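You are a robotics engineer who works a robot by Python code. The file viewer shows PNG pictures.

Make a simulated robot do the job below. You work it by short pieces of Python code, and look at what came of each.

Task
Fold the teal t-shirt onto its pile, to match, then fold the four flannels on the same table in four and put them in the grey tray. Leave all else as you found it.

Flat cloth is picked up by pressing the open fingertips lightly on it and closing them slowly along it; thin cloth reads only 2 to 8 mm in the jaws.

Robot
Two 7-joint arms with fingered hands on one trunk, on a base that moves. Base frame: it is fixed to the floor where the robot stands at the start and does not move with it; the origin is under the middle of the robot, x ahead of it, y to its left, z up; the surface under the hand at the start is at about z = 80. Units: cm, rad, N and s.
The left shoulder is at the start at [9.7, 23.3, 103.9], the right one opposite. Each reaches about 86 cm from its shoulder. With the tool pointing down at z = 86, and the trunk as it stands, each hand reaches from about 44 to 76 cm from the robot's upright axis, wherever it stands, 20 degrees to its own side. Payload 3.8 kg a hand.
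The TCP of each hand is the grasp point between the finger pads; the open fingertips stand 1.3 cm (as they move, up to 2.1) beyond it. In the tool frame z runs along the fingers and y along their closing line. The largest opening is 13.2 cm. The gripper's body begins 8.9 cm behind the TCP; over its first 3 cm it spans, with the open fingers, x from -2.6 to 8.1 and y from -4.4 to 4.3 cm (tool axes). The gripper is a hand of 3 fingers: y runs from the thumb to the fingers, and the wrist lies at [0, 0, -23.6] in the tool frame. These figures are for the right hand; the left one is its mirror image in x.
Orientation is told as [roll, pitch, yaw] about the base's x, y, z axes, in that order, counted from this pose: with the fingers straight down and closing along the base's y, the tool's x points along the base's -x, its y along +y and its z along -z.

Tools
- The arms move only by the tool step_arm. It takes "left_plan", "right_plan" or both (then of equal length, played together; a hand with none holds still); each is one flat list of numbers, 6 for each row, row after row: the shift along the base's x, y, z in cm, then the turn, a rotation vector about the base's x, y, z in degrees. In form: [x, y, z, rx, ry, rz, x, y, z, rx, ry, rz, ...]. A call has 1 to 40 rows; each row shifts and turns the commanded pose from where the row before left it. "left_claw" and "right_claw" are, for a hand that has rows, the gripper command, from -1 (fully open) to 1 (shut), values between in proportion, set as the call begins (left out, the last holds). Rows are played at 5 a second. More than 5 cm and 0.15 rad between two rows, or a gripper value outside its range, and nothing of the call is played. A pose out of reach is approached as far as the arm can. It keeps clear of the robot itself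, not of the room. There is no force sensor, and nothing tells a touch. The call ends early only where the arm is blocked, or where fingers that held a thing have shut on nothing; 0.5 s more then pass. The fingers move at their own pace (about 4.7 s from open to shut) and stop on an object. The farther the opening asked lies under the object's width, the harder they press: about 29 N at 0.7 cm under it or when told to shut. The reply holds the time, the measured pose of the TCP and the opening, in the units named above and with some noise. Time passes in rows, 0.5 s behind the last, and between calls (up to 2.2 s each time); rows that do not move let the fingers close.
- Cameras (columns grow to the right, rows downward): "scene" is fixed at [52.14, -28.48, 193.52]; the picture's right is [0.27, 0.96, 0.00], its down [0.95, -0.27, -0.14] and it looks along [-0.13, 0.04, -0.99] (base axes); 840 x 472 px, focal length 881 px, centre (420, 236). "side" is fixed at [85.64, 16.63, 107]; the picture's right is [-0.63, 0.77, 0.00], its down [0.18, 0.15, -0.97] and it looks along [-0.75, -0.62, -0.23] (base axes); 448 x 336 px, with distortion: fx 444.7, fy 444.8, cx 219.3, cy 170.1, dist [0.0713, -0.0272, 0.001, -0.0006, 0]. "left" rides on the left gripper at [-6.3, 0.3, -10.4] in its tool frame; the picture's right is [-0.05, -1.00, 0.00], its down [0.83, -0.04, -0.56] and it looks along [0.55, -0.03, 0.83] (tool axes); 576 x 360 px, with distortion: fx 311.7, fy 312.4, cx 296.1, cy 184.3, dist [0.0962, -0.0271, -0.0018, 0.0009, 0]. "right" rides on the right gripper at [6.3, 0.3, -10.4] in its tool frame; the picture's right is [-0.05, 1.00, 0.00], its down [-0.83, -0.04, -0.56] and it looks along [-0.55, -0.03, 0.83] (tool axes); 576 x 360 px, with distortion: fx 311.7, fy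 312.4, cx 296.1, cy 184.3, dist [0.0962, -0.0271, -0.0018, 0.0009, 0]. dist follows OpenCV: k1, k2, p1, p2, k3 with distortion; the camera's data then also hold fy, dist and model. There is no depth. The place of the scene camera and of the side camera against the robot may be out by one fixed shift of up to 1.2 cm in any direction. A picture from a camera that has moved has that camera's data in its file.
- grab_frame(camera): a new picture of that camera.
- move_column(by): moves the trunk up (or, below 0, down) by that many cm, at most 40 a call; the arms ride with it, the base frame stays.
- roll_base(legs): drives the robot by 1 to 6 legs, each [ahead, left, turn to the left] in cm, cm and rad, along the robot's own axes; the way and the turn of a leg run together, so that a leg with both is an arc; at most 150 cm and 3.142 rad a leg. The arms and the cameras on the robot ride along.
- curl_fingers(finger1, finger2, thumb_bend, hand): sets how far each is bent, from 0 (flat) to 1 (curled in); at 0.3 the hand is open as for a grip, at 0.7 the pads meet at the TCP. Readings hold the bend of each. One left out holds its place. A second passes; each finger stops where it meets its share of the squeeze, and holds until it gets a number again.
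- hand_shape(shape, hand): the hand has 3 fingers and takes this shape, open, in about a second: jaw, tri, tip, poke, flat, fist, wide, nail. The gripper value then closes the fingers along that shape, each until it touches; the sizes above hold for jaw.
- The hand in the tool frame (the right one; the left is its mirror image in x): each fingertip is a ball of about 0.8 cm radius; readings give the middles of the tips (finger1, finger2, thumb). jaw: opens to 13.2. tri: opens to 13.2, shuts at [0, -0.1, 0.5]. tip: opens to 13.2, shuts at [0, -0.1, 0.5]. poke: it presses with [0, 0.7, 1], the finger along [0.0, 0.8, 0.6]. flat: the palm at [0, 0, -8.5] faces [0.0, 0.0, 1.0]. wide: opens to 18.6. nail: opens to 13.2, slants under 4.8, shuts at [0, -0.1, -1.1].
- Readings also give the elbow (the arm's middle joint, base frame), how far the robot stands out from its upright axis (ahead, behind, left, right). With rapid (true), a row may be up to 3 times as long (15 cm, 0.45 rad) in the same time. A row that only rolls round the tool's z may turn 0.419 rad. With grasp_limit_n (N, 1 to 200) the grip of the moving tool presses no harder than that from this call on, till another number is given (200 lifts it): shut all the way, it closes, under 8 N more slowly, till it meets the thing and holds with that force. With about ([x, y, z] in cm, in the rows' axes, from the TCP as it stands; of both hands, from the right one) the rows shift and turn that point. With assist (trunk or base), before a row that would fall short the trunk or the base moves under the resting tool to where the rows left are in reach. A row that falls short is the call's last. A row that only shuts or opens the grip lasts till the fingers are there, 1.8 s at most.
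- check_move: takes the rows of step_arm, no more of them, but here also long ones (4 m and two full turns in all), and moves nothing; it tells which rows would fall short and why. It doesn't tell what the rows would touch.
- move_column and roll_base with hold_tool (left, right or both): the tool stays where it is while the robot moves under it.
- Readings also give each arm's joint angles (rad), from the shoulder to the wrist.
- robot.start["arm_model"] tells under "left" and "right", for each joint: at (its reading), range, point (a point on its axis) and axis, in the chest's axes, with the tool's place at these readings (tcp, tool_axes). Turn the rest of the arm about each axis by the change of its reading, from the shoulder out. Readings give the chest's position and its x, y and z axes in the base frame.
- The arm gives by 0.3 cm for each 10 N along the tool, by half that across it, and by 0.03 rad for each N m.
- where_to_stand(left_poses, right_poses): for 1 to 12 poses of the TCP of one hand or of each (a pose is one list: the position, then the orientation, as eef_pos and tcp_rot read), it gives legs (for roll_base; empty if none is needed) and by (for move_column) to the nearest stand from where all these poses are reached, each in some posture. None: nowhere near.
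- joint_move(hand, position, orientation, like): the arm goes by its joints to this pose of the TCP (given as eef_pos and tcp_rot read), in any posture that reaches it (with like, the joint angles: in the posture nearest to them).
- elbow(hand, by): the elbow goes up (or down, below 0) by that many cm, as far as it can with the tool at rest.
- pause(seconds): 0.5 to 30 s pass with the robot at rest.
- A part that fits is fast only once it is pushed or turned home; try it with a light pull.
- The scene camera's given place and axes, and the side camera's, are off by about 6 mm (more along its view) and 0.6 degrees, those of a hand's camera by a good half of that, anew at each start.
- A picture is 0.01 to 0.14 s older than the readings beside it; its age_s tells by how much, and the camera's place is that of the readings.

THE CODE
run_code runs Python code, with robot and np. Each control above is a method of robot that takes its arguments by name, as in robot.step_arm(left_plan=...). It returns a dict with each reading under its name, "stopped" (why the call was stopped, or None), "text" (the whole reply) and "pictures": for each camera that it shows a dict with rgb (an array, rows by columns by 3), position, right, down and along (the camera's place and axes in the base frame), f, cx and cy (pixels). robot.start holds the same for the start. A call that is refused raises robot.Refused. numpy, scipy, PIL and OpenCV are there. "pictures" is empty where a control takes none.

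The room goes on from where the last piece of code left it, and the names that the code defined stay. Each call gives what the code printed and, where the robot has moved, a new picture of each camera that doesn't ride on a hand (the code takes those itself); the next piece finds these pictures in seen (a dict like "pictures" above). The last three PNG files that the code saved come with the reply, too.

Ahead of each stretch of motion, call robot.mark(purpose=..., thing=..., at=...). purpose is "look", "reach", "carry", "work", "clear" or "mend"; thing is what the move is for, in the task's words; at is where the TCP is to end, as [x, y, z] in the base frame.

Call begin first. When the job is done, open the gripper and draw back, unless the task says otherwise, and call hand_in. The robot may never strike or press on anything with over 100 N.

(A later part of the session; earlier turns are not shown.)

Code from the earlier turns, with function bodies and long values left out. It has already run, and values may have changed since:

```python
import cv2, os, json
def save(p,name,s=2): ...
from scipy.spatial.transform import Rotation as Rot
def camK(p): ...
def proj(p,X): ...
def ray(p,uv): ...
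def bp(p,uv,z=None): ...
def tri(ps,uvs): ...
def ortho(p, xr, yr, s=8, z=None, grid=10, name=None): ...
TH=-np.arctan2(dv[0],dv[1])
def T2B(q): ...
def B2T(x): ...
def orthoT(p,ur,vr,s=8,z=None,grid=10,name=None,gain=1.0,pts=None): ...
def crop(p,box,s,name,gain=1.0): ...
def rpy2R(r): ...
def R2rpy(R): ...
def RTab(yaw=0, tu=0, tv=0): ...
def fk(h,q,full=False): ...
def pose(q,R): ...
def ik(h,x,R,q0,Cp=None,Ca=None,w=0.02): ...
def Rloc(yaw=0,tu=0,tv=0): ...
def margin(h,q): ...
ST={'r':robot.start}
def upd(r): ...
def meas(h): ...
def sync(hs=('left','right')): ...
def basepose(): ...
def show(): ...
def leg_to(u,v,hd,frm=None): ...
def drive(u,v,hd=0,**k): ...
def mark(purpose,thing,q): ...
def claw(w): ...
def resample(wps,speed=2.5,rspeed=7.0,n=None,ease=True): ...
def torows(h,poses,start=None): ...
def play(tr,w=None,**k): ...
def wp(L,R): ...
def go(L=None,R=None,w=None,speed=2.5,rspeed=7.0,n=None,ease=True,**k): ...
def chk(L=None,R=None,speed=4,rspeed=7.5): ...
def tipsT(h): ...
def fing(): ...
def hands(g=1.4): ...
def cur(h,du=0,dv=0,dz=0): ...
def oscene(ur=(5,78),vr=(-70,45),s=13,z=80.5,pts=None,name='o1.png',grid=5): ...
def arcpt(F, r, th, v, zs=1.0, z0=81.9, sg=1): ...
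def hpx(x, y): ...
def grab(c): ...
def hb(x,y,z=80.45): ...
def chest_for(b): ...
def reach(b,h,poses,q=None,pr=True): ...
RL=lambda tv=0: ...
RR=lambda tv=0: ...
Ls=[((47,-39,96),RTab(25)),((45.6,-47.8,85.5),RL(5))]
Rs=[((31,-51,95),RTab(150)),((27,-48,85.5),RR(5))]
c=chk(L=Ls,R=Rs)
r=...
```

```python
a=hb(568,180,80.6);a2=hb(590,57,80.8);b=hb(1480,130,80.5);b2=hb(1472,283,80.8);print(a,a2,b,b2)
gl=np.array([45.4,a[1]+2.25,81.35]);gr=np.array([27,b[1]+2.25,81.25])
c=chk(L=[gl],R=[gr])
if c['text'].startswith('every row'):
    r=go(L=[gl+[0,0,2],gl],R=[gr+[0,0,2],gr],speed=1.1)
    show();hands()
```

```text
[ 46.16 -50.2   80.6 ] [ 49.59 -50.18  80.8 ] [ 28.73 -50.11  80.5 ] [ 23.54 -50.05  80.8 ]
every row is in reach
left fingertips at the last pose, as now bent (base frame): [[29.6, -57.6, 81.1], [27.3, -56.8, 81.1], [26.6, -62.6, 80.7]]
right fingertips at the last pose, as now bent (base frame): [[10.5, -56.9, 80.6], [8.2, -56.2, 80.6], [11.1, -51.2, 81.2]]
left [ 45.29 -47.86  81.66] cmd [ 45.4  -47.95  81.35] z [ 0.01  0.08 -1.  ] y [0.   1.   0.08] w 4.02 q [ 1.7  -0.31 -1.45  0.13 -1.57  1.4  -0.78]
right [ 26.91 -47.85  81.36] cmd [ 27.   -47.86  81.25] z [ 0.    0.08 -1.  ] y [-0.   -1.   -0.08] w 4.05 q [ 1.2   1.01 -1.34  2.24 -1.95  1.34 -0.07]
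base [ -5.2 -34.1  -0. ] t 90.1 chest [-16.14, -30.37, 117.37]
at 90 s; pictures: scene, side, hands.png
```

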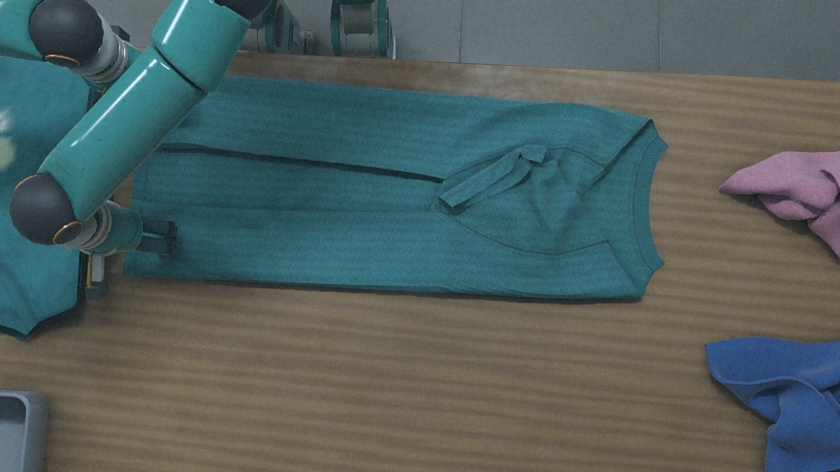

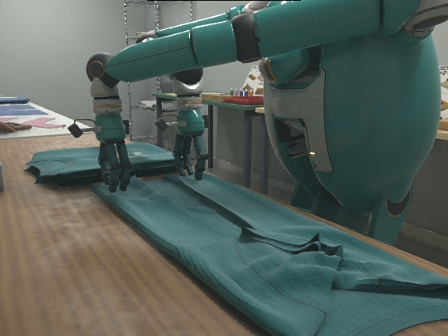

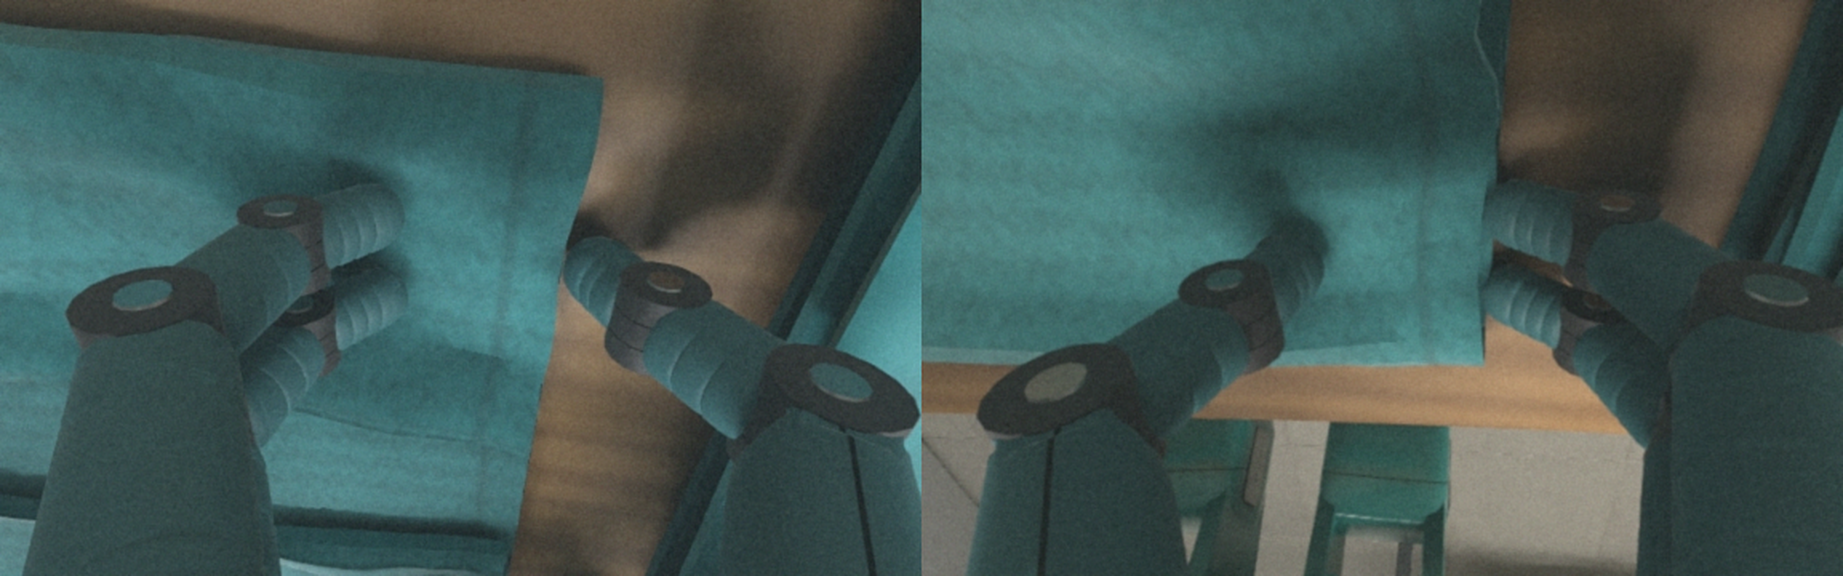

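```python
r=go(L=[cur('left',dv=.25,dz=-.05),cur('left',dv=1.8,dz=-.1)],R=[cur('right',dv=.25,dz=-.12),cur('right',dv=1.8,dz=-.2)],n=7,ease=False,w=0)
show();fing();hands();os.replace('hands.png','h0.png')
mark('work','teal t-shirt: fold hem up to the shoulders',(45.6,-42,89))
r=go(L=[cur('left',dv=.4,dz=2),cur('left',dv=3.5,dz=7.2)],R=[cur('right',dv=.4,dz=2),cur('right',dv=3.5,dz=7.4)],speed=1.6)
show();fing();hands()
crop(grab('side'),(60,100,300,260),6,'c2.png',1.6)
```

```text
left [ 45.31 -46.2   81.7 ] cmd [ 45.4  -46.15  81.25] z [ 0.    0.09 -1.  ] y [0.   1.   0.09] w 0.3 q [ 1.68 -0.1  -1.48  0.54 -1.59  1.4  -0.59]
right [ 26.93 -46.1   81.35] cmd [ 27.   -46.06  81.05] z [ 0.    0.09 -1.  ] y [-0.   -1.   -0.09] w 0.45 q [ 1.21  0.96 -1.34  2.23 -1.96  1.35 -0.04]
base [ -5.2 -34.1  -0. ] t 92.0 chest [-16.19, -30.36, 117.35]
left [[-1.22, 0.84, 0.54], [1.19, 0.78, 0.5], [0.03, -1.41, 0.5]] [0.69, 0.69, 0.68]
right [[1.28, 1.24, 0.54], [-1.14, 1.17, 0.51], [0.06, -1.32, 0.59]] [0.67, 0.67, 0.68]
left [ 45.33 -42.68  88.5 ] cmd [ 45.4  -42.65  88.45] z [ 0.    0.08 -1.  ] y [0.   1.   0.08] w 0.33 q [ 1.76  0.17 -1.44  0.94 -1.55  1.48 -0.44]
right [ 26.95 -42.58  88.5 ] cmd [ 27.   -42.56  88.45] z [ 0.    0.08 -1.  ] y [ 0.   -1.   -0.08] w 0.3 q [ 1.38  0.9  -1.25  2.27 -1.77  1.46  0.07]
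base [ -5.2 -34.1  -0. ] t 94.5 chest [-15.97, -30.43, 117.26]
left [[-1.21, 0.57, 0.48], [1.28, 0.69, 0.56], [0.06, -1.1, 0.28]] [0.71, 0.71, 0.68]
right [[1.23, 0.46, 0.44], [-1.18, 0.48, 0.54], [0.0, -1.2, 0.33]] [0.72, 0.71, 0.68]
at 95 s; pictures: scene, side, h0.png, hands.png, c2.png
```

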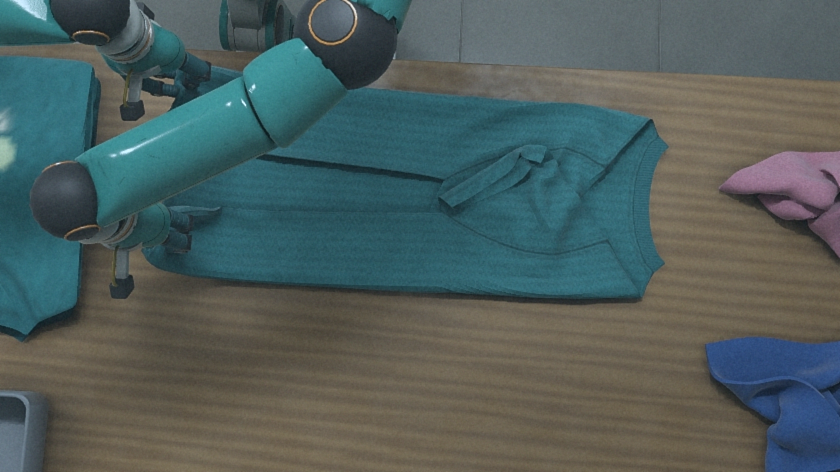

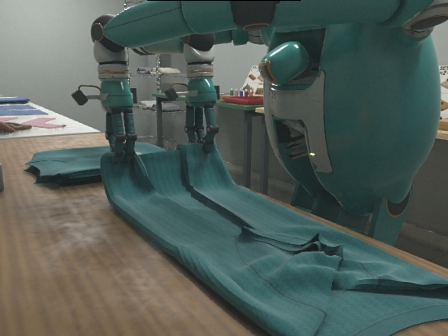

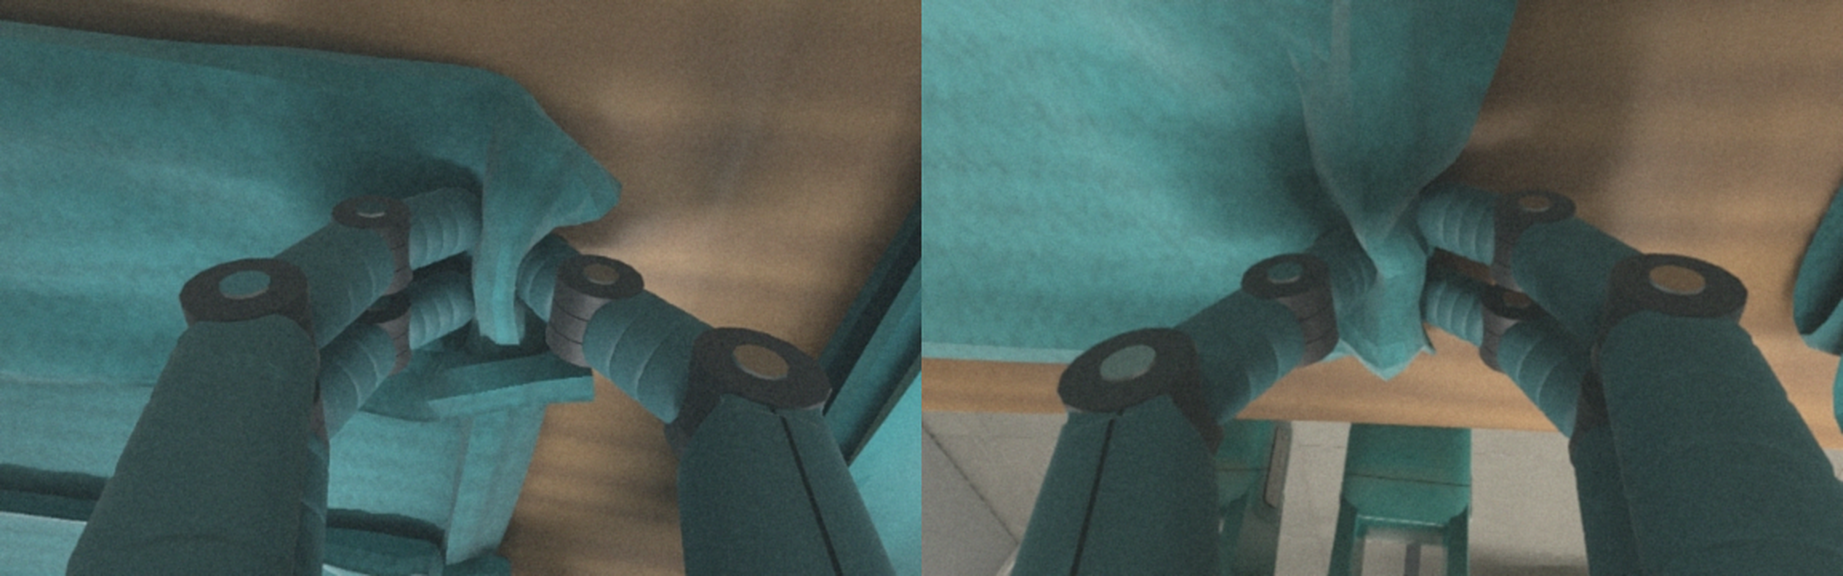

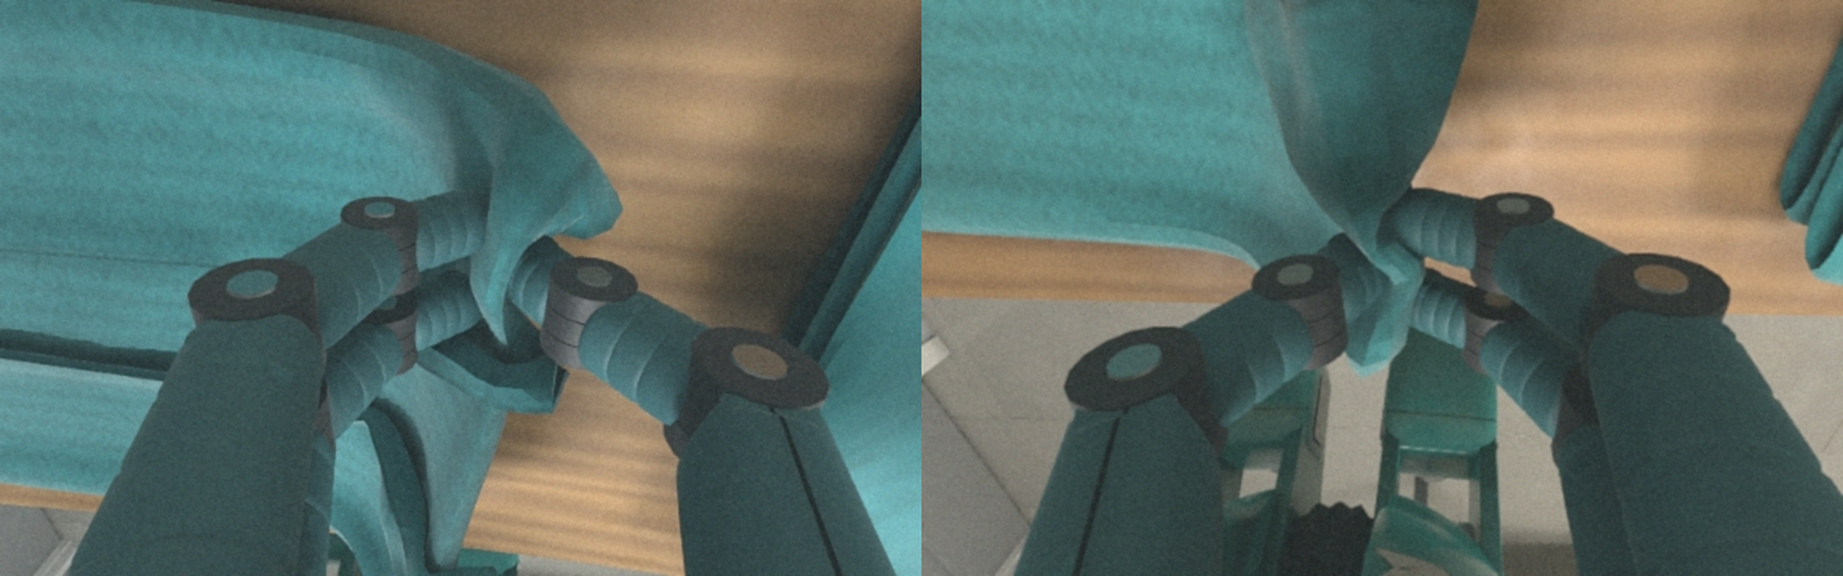

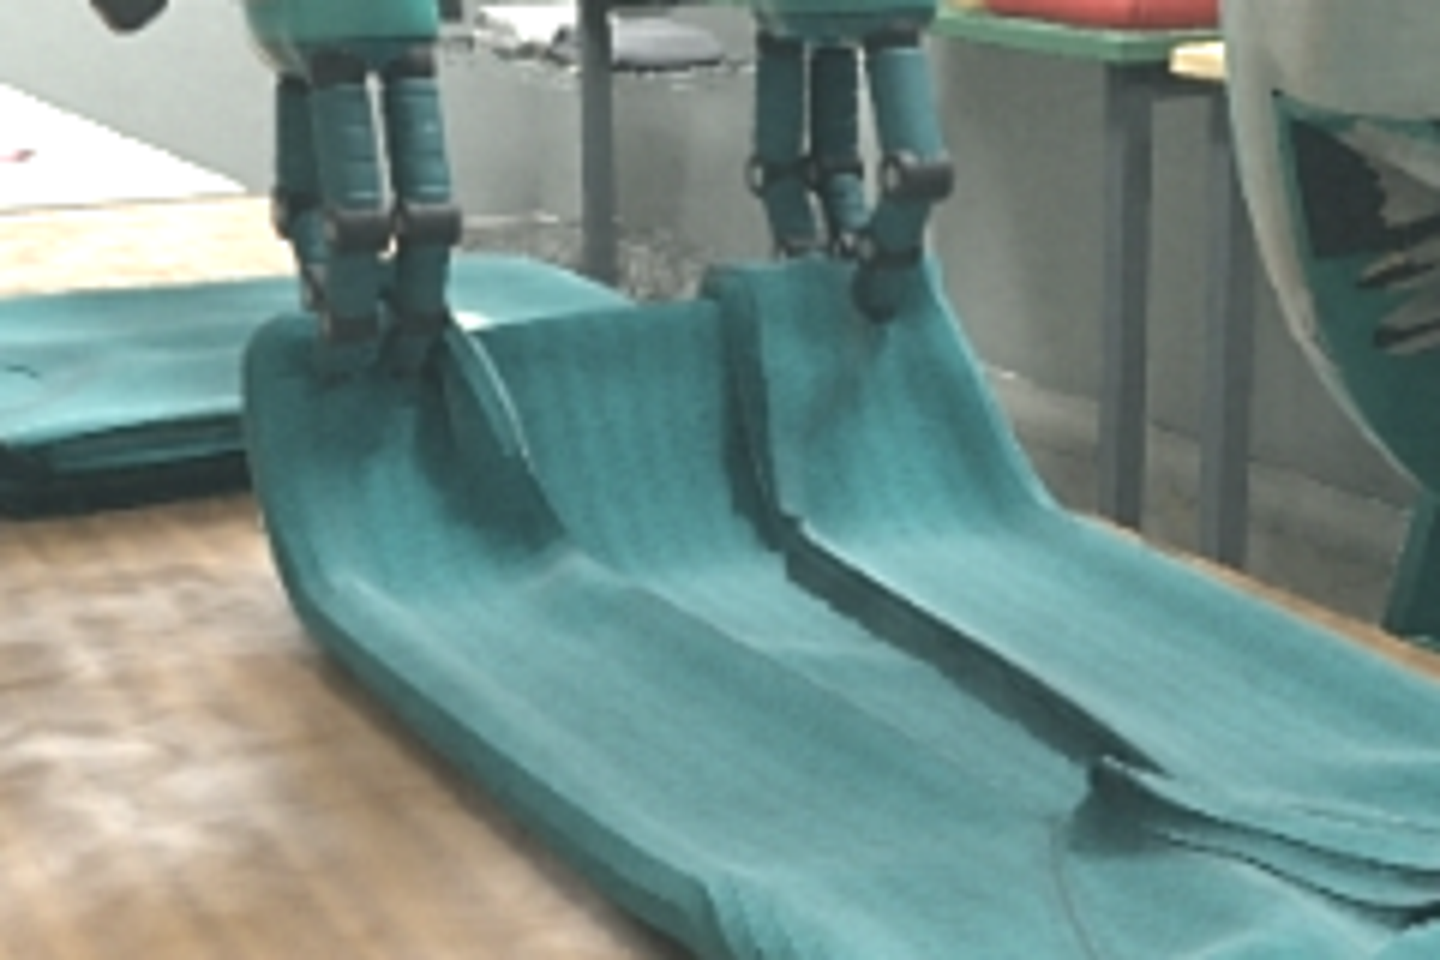

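```python
mark('work','teal t-shirt: fold hem up to the shoulders',(46.2,11,85.5))
Ls=[((45.5,-37.5,95.5),RL(-4)),((45.6,-30.5,101.5),RL(-12))]
Rs=[((27.1,-37.5,95.5),RR(-4)),((27.2,-30.5,101.5),RR(-12))]
r=go(L=Ls,R=Rs,speed=2.2)
b=basepose()
r=drive(b[0]+.4,b[1]+33.5,0)
show()
Ls=[((46.1,7.5,95),RL(-22)),((46.2,10.5,86.5),RL(-32))]
Rs=[((27.7,7.5,95),RR(-22)),((27.8,10.5,86.5),RR(-32))]
c=chk(L=Ls,R=Rs)
if c['text'].startswith('every row'):
    r=go(L=Ls,R=Rs,speed=1.8)
show();hands();oscene()
```

```text
left [ 46.16   2.85 101.54] cmd [ 46.16   2.85 101.54] z [-0.   -0.21 -0.98] y [ 0.    0.98 -0.21] w 0.36 q [ 1.72  0.78 -1.22  1.51 -1.38  1.46 -0.46]
right [ 27.83   2.94 101.52] cmd [ 27.83   2.94 101.52] z [ 0.   -0.2  -0.98] y [-0.01 -0.98  0.2 ] w 0.33 q [ 1.94  0.44 -1.3   1.81 -1.33  1.72  0.21]
base [-4.  -0.4 -0.9] t 100.7 chest [-4.64, 1.26, 117.3]
every row is in reach
left fingertips at the last pose, as now bent (base frame): [[48.4, -5.1, 85.8], [46.1, -4.3, 85.7], [46.8, -6.0, 86.7]]
right fingertips at the last pose, as now bent (base frame): [[30.7, 0.0, 86.5], [28.4, 0.7, 86.4], [30.0, 1.7, 85.7]]
left [46.2  10.35 86.43] cmd [46.2 10.5 86.5] z [ 0.   -0.53 -0.85] y [-0.    0.85 -0.53] w 0.39 q [ 1.22  0.98 -1.13  1.57 -1.35  1.04 -0.87]
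right [27.86 10.4  86.48] cmd [27.8 10.5 86.5] z [-0.   -0.53 -0.85] y [-0.   -0.85  0.53] w 0.36 q [ 1.88 -0.18 -1.66  1.07 -1.39  1.76  0.02]
base [-4.1 -0.5 -0.9] t 103.9 chest [-4.69, 1.18, 117.32]
at 104 s; pictures: scene, side, hands.png, o1.png
```

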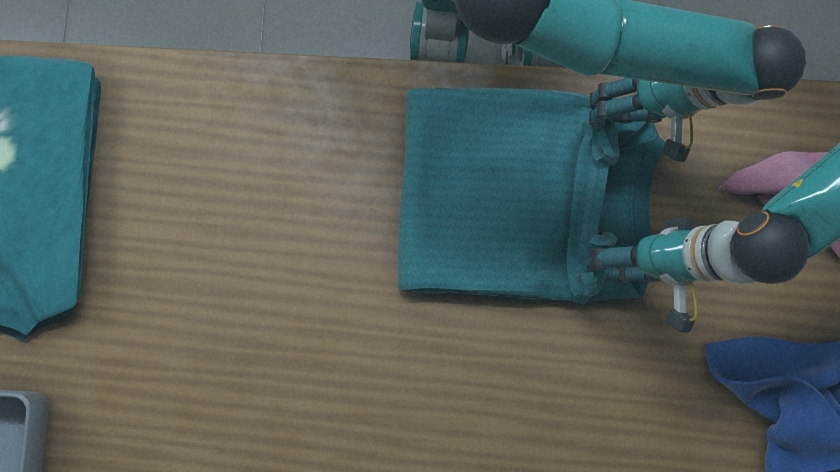

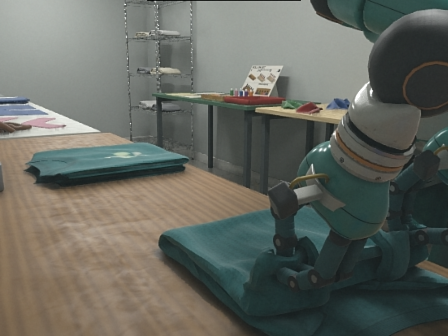

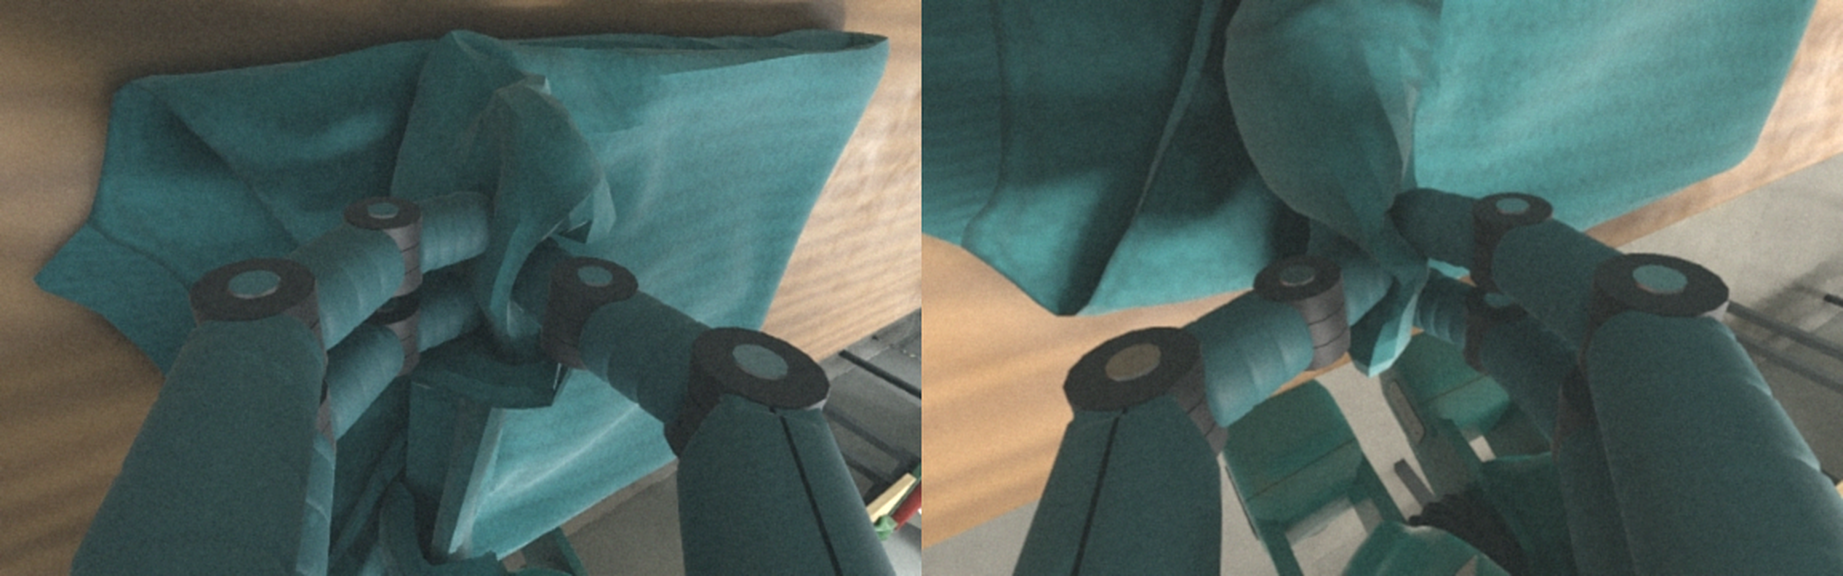

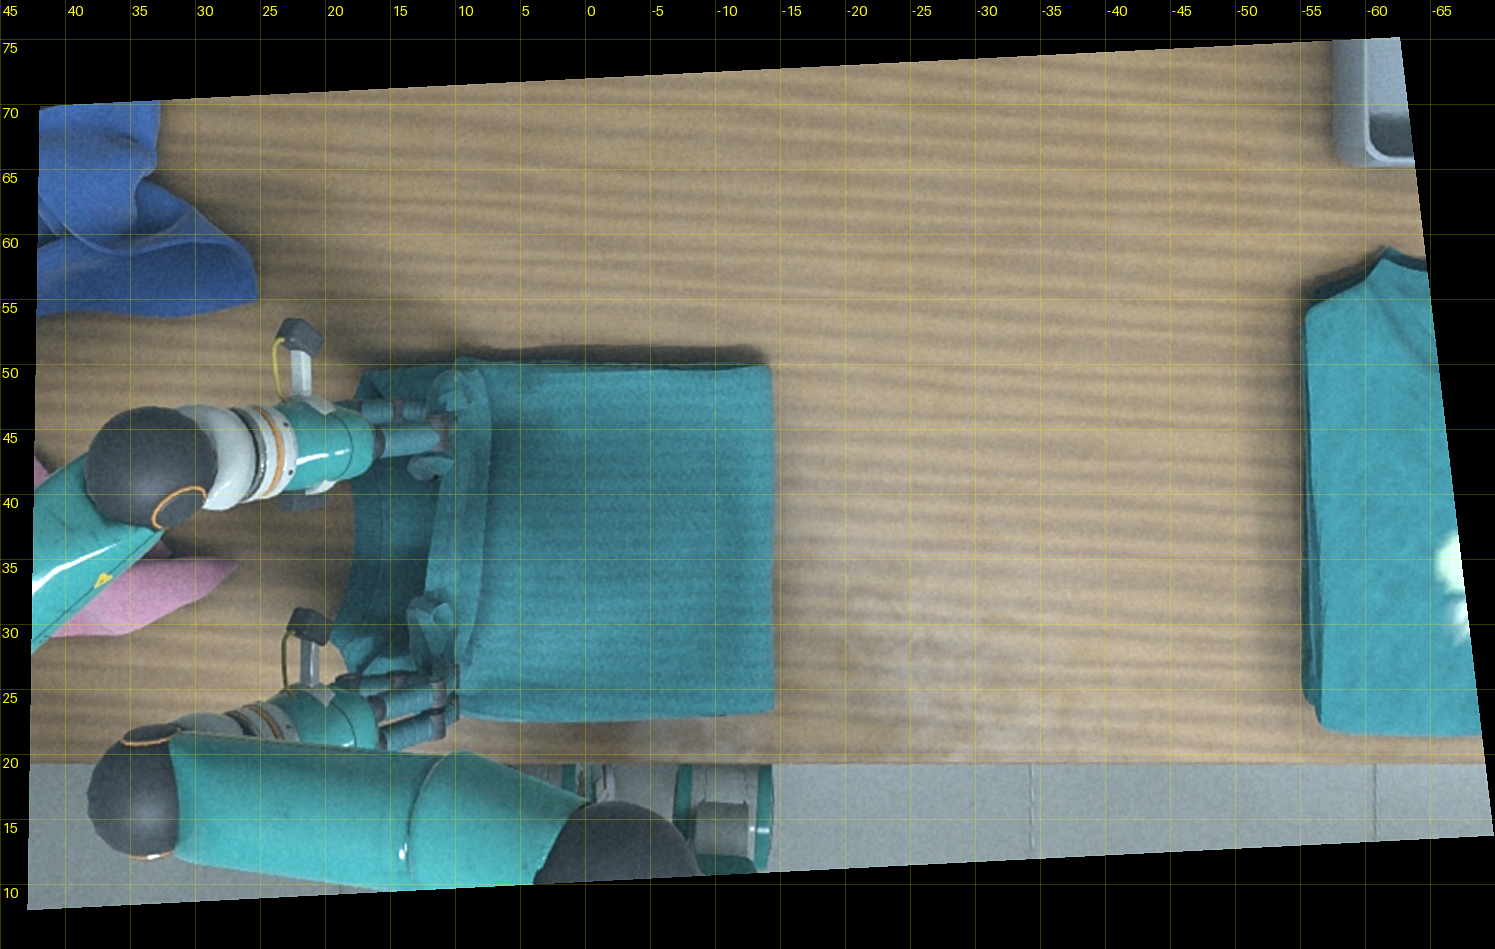

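```python
r=go(L=[((46.4,10.7,85.0),RL(-30))],R=[((28.4,10.7,85.0),RR(-30))],n=3)
mark('clear','teal t-shirt',(46.4,12,85))
r=go(L=[((46.4,12.2,85.0),RL(-15))],R=[((28.4,12.2,85.0),RR(-15))],n=7,w=4.0)
show();hands();oscene(ur=(15,60),vr=(-25,35),s=22)
```

```text
left [46.43 12.07 85.02] cmd [46.4 12.2 85. ] z [-0.   -0.26 -0.97] y [-0.    0.97 -0.26] w 3.09 q [ 1.36  0.92 -1.26  1.56 -1.54  1.2  -0.67]
right [28.41 12.05 85.  ] cmd [28.4 12.2 85. ] z [-0.   -0.26 -0.97] y [ 0.01 -0.97  0.26] w 4.14 q [ 1.83 -0.   -1.6   1.33 -1.48  1.5   0.1 ]
base [-4.1 -0.5 -0.9] t 106.9 chest [-4.7, 1.17, 117.32]
at 107 s; pictures: scene, side, hands.png, o1.png
```

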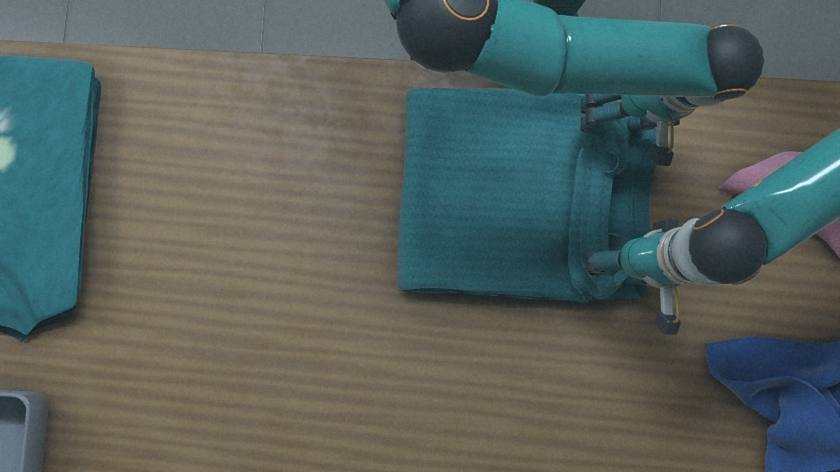

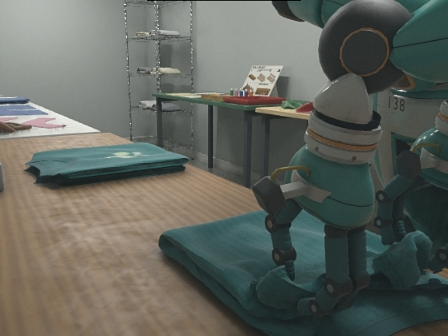

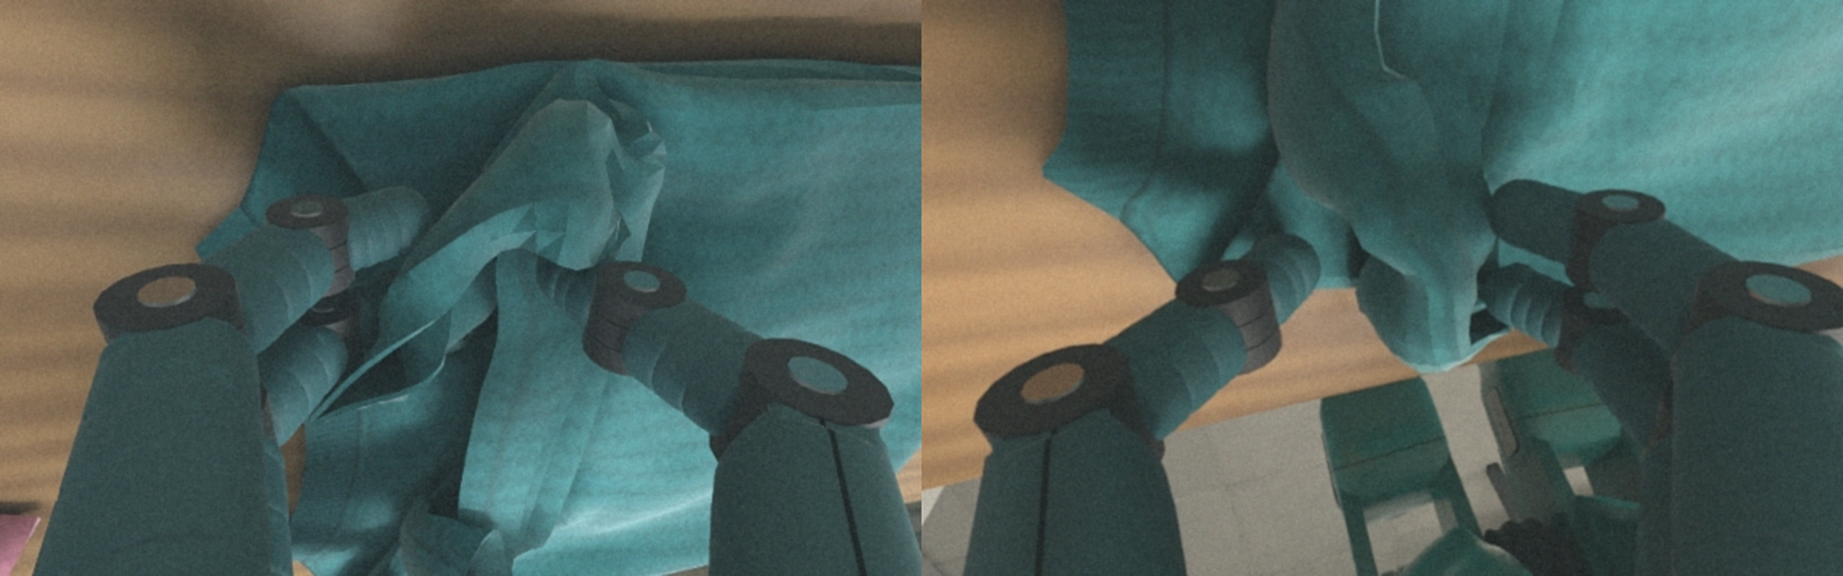

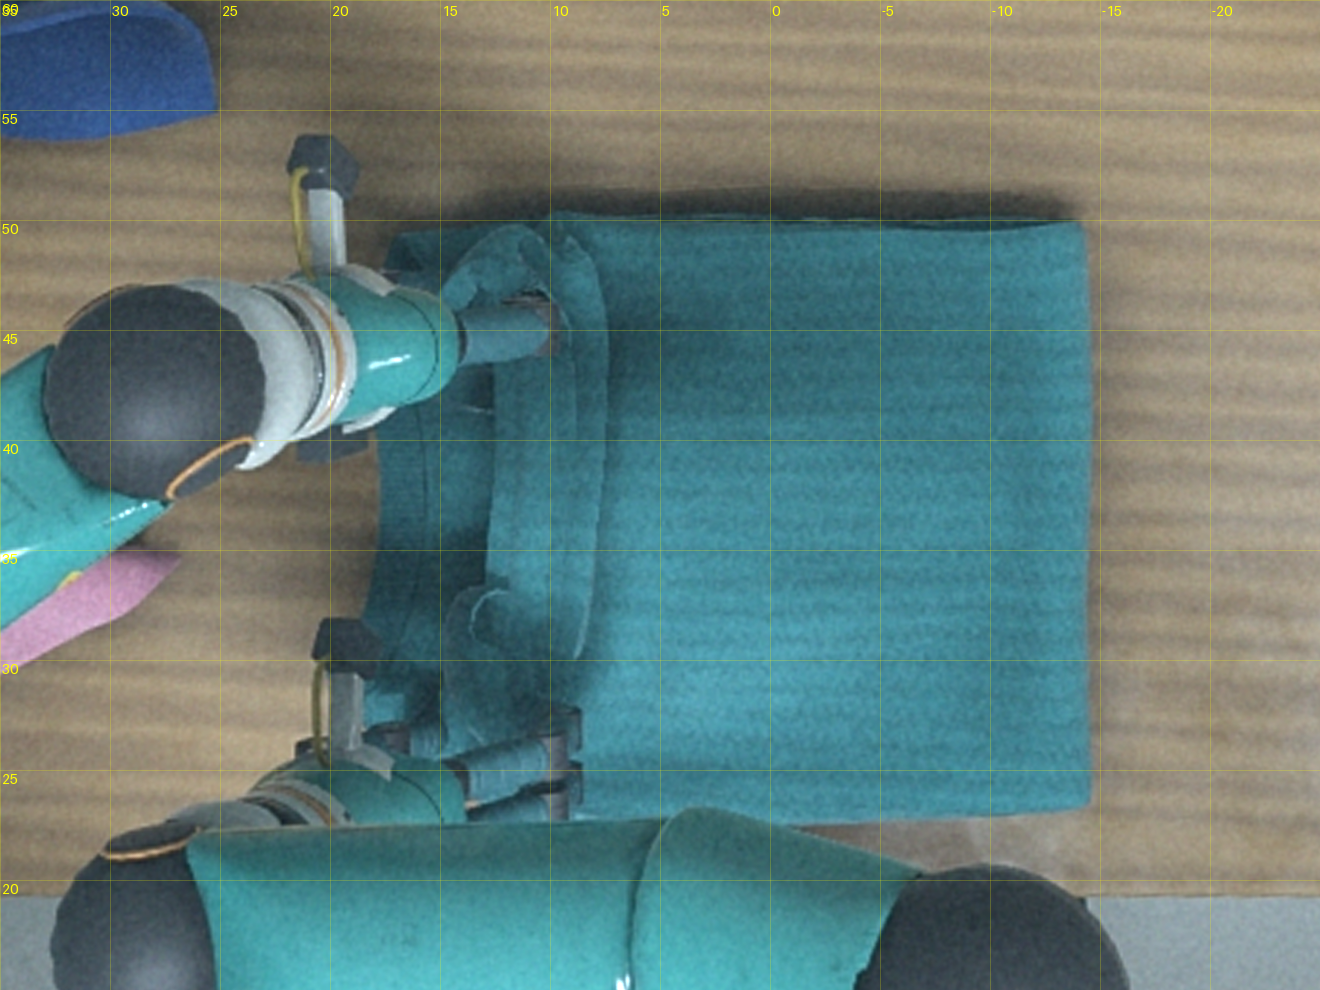

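```python
fing();print(tipsT('left').round(1));print(tipsT('right').round(1))
crop(grab('left'),(130,20,450,340),4,'c.png',2.0)
crop(grab('right'),(130,0,450,320),4,'c3.png',2.0)
crop(grab('side'),(220,190,448,336),7,'c2.png',2.0)
```

```text
left [[-1.15, 2.2, 0.38], [1.22, 2.01, 0.46], [-0.03, -2.22, 0.22]] [0.62, 0.62, 0.61]
right [[1.13, 2.78, 0.47], [-1.24, 2.92, 0.57], [0.02, -2.98, 0.41]] [0.58, 0.58, 0.57]
[[47.6 14.1 84.1]
 [45.2 13.9 84.1]
 [46.5  9.9 85.4]]
[[29.5  9.2 85.3]
 [27.2  9.1 85.2]
 [28.4 14.8 83.8]]
at 107 s; pictures: c.png, c3.png, c2.png
```

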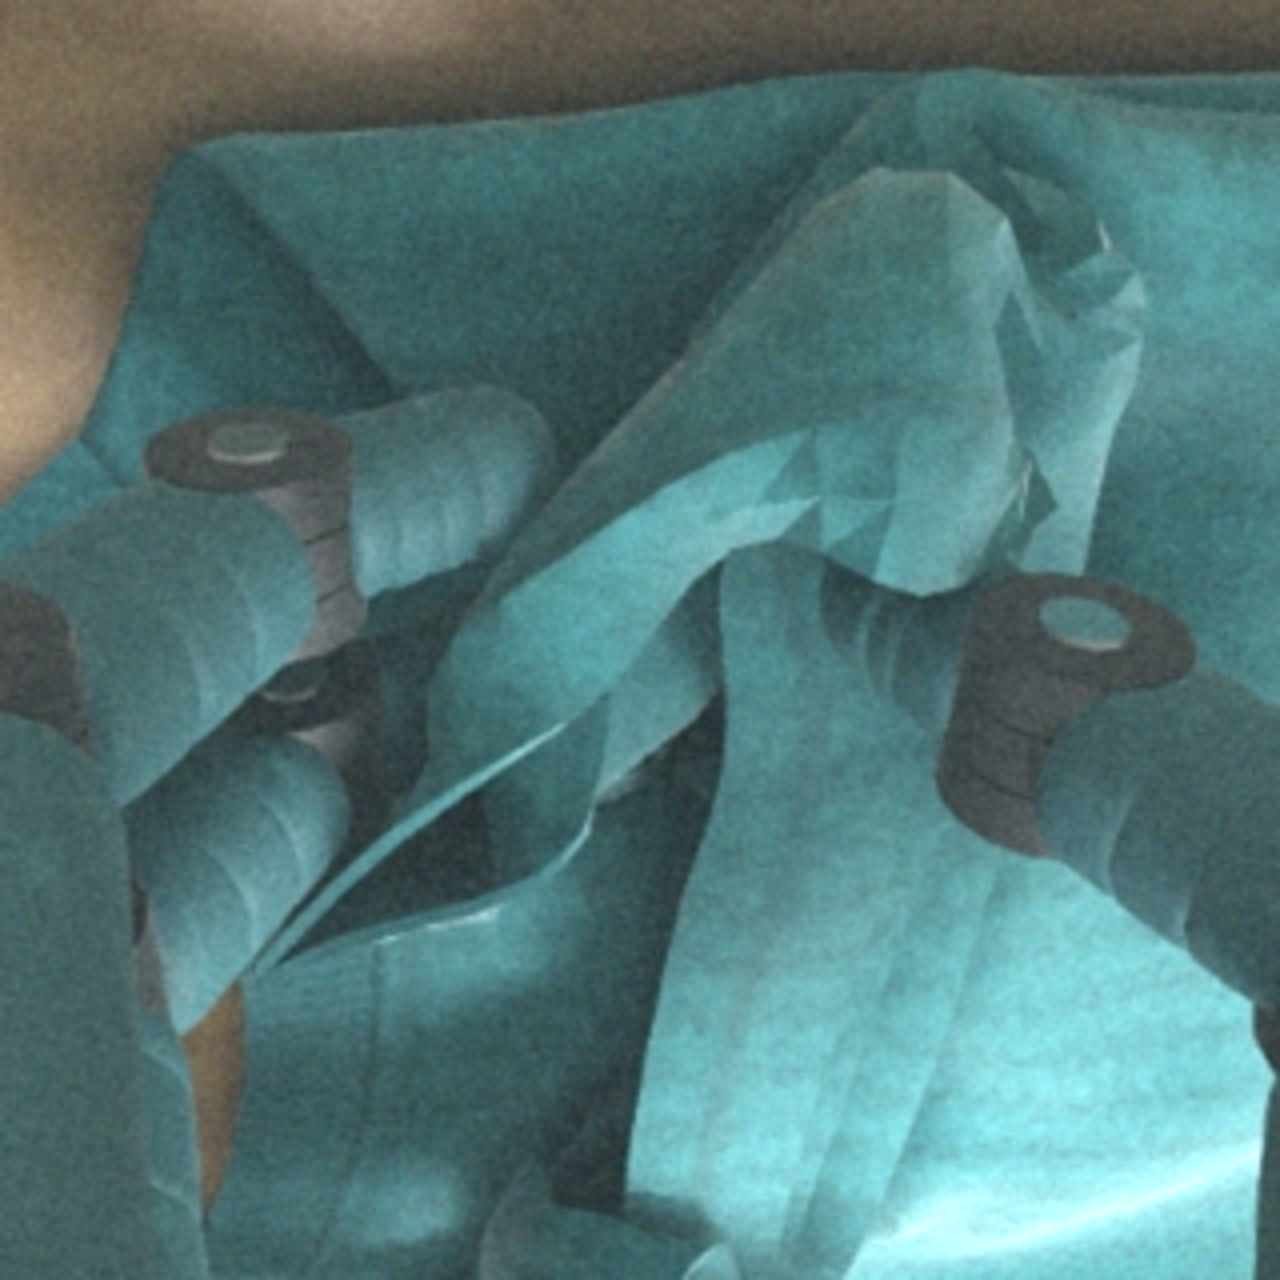

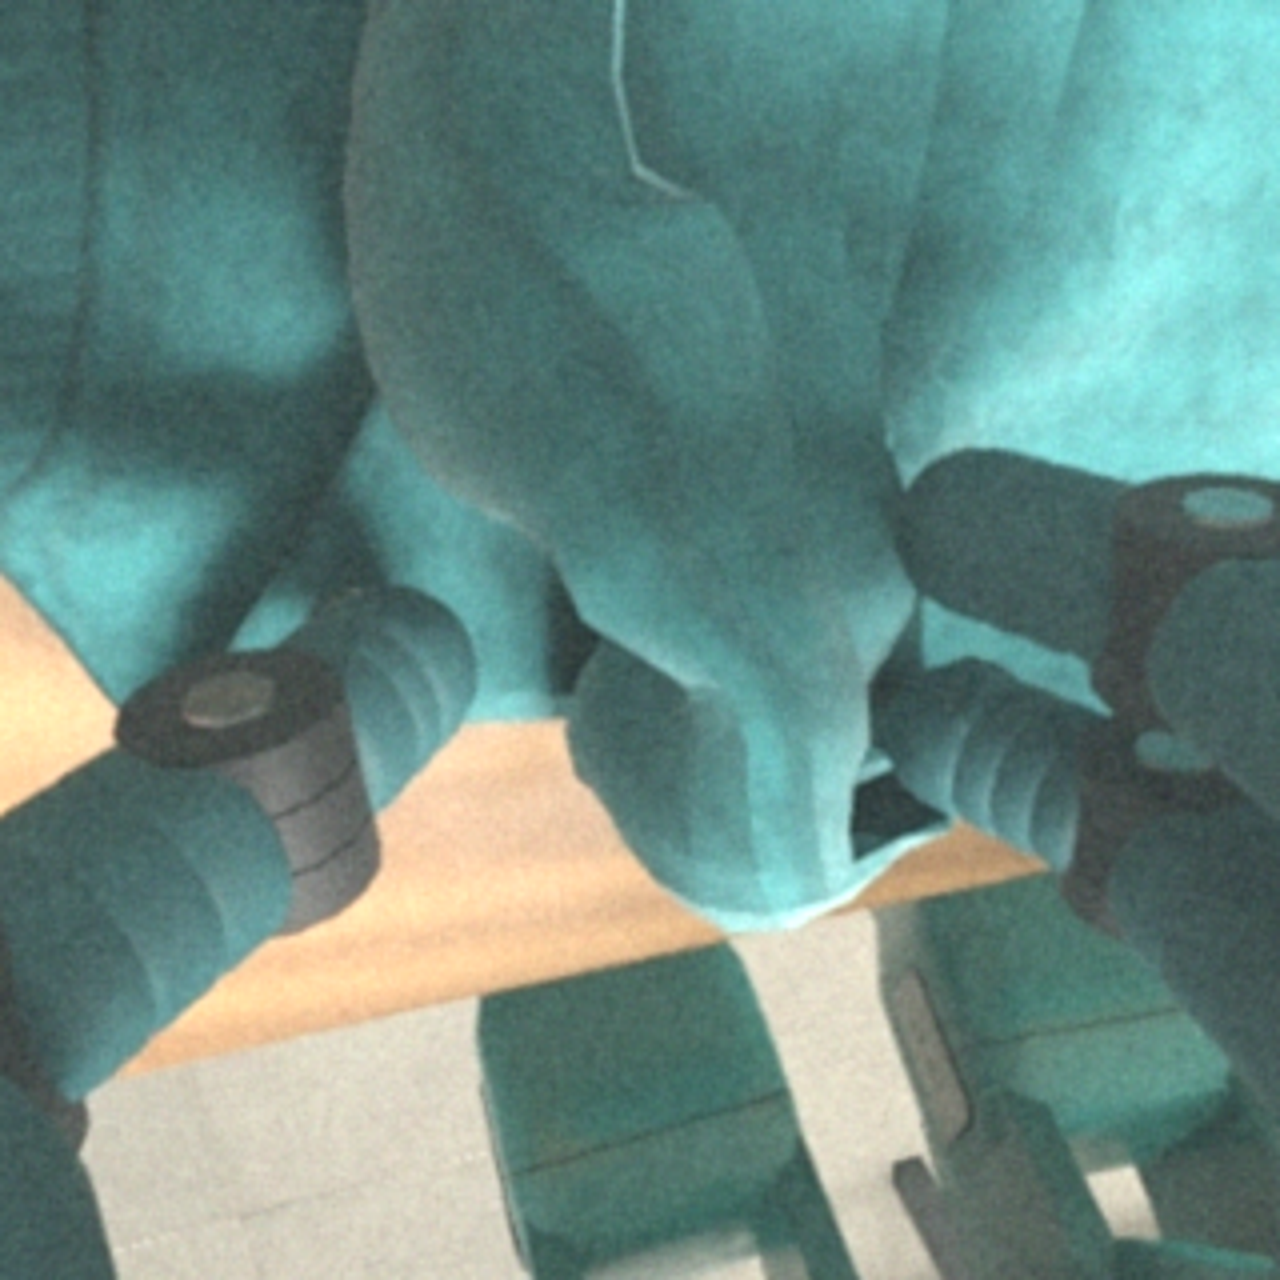

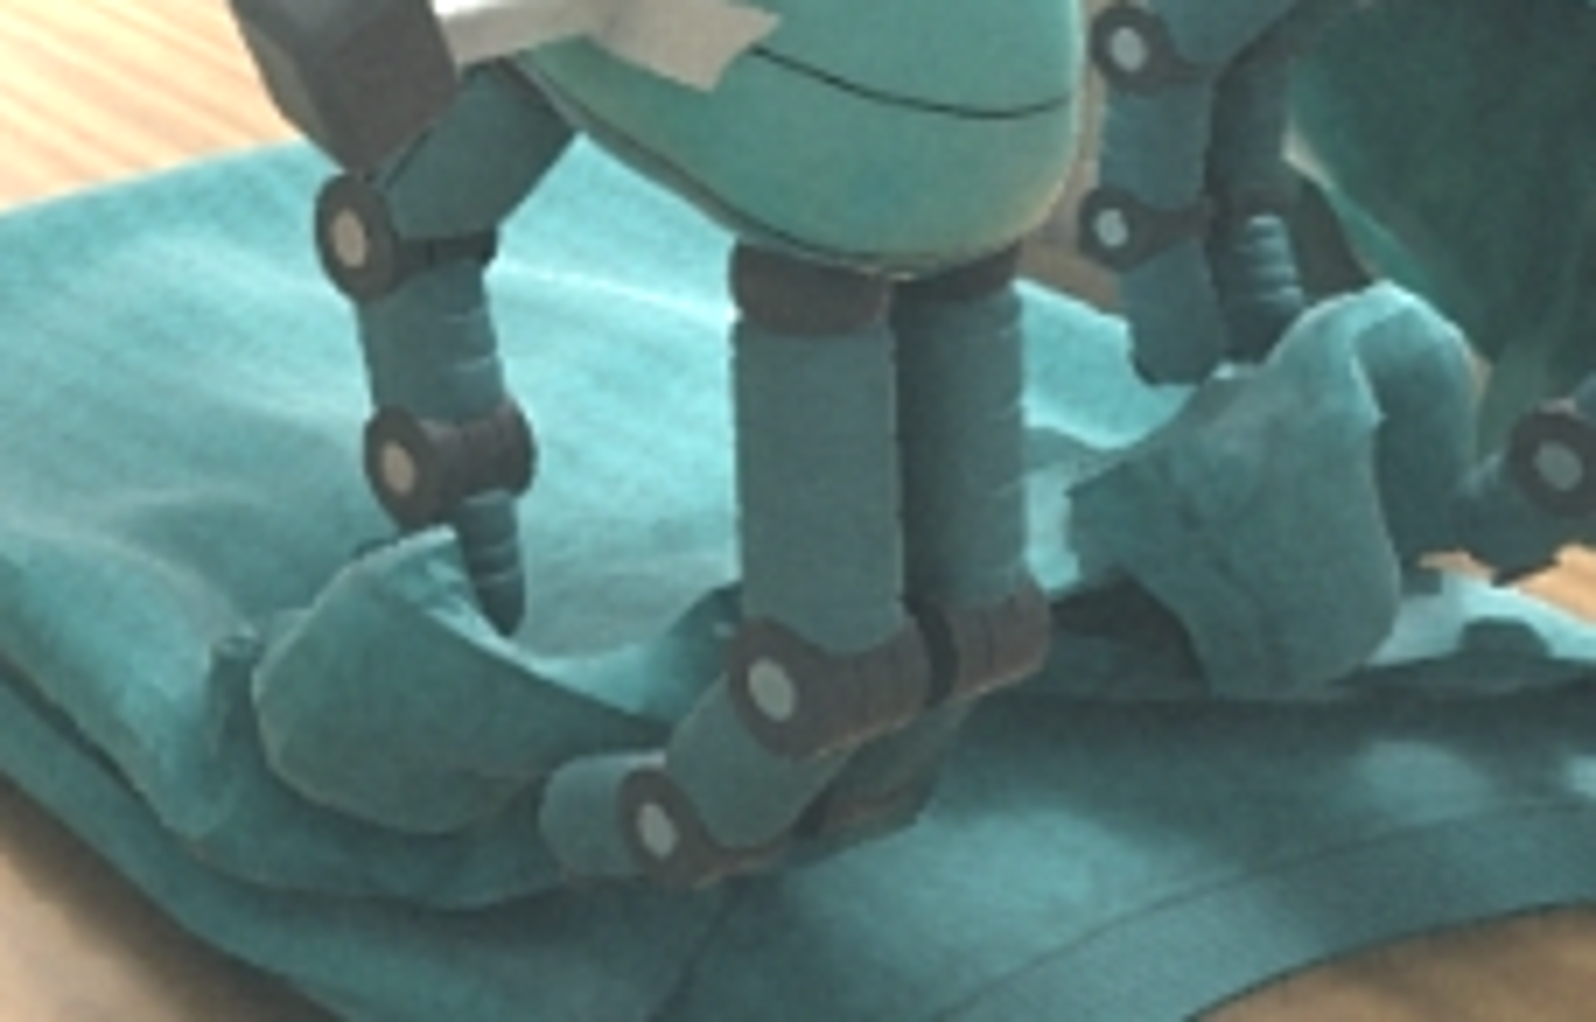

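```python
Ls=[((45.8,10.6,85.6),RL(0)),((45.5,10.2,84.6),RL(10)),((45.5,13.5,84.4),RL(10)),((45.5,20.5,84.2),RL(10)),((45.5,21.5,86),RL(10))]
Rs=[((28.6,11.5,85.5),RR(0)),((28.6,11.0,84.5),RR(10)),((28.6,14,84.3),RR(10)),((28.6,20.5,84.2),RR(10)),((28.6,21.5,86),RR(10))]
c=chk(L=Ls,R=Rs)
if c['text'].startswith('every row'):
    mark('work','teal t-shirt: stroke the hem flat',(45.5,21.5,86))
    r=go(L=Ls,R=Rs,speed=1.3,w=6)
show();hands();oscene(ur=(15,60),vr=(-25,35),s=22)
crop(grab('side'),(220,190,448,336),7,'c2.png',2.0)
```

```text
every row is in reach
left fingertips at the last pose, as now bent (base frame): [[51.8, 7.4, 85.9], [49.5, 8.1, 85.8], [49.3, 3.7, 85.3]]
right fingertips at the last pose, as now bent (base frame): [[34.3, 8.2, 85.1], [32.0, 8.8, 85.0], [35.0, 13.9, 86.2]]
left [45.5  21.38 86.  ] cmd [45.5 21.5 86. ] z [-0.    0.17 -0.98] y [0.   0.98 0.17] w 5.97 q [ 1.52  0.96 -1.46  1.62 -1.69  1.45 -0.55]
right [28.58 21.34 85.98] cmd [28.6 21.5 86. ] z [-0.    0.17 -0.99] y [-0.   -0.99 -0.17] w 6.0 q [ 1.76  0.04 -1.48  1.39 -1.64  1.19  0.13]
base [-4.  -0.5 -0.9] t 110.7 chest [-4.65, 1.15, 117.28]
at 111 s; pictures: scene, side, hands.png, o1.png, c2.png
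```

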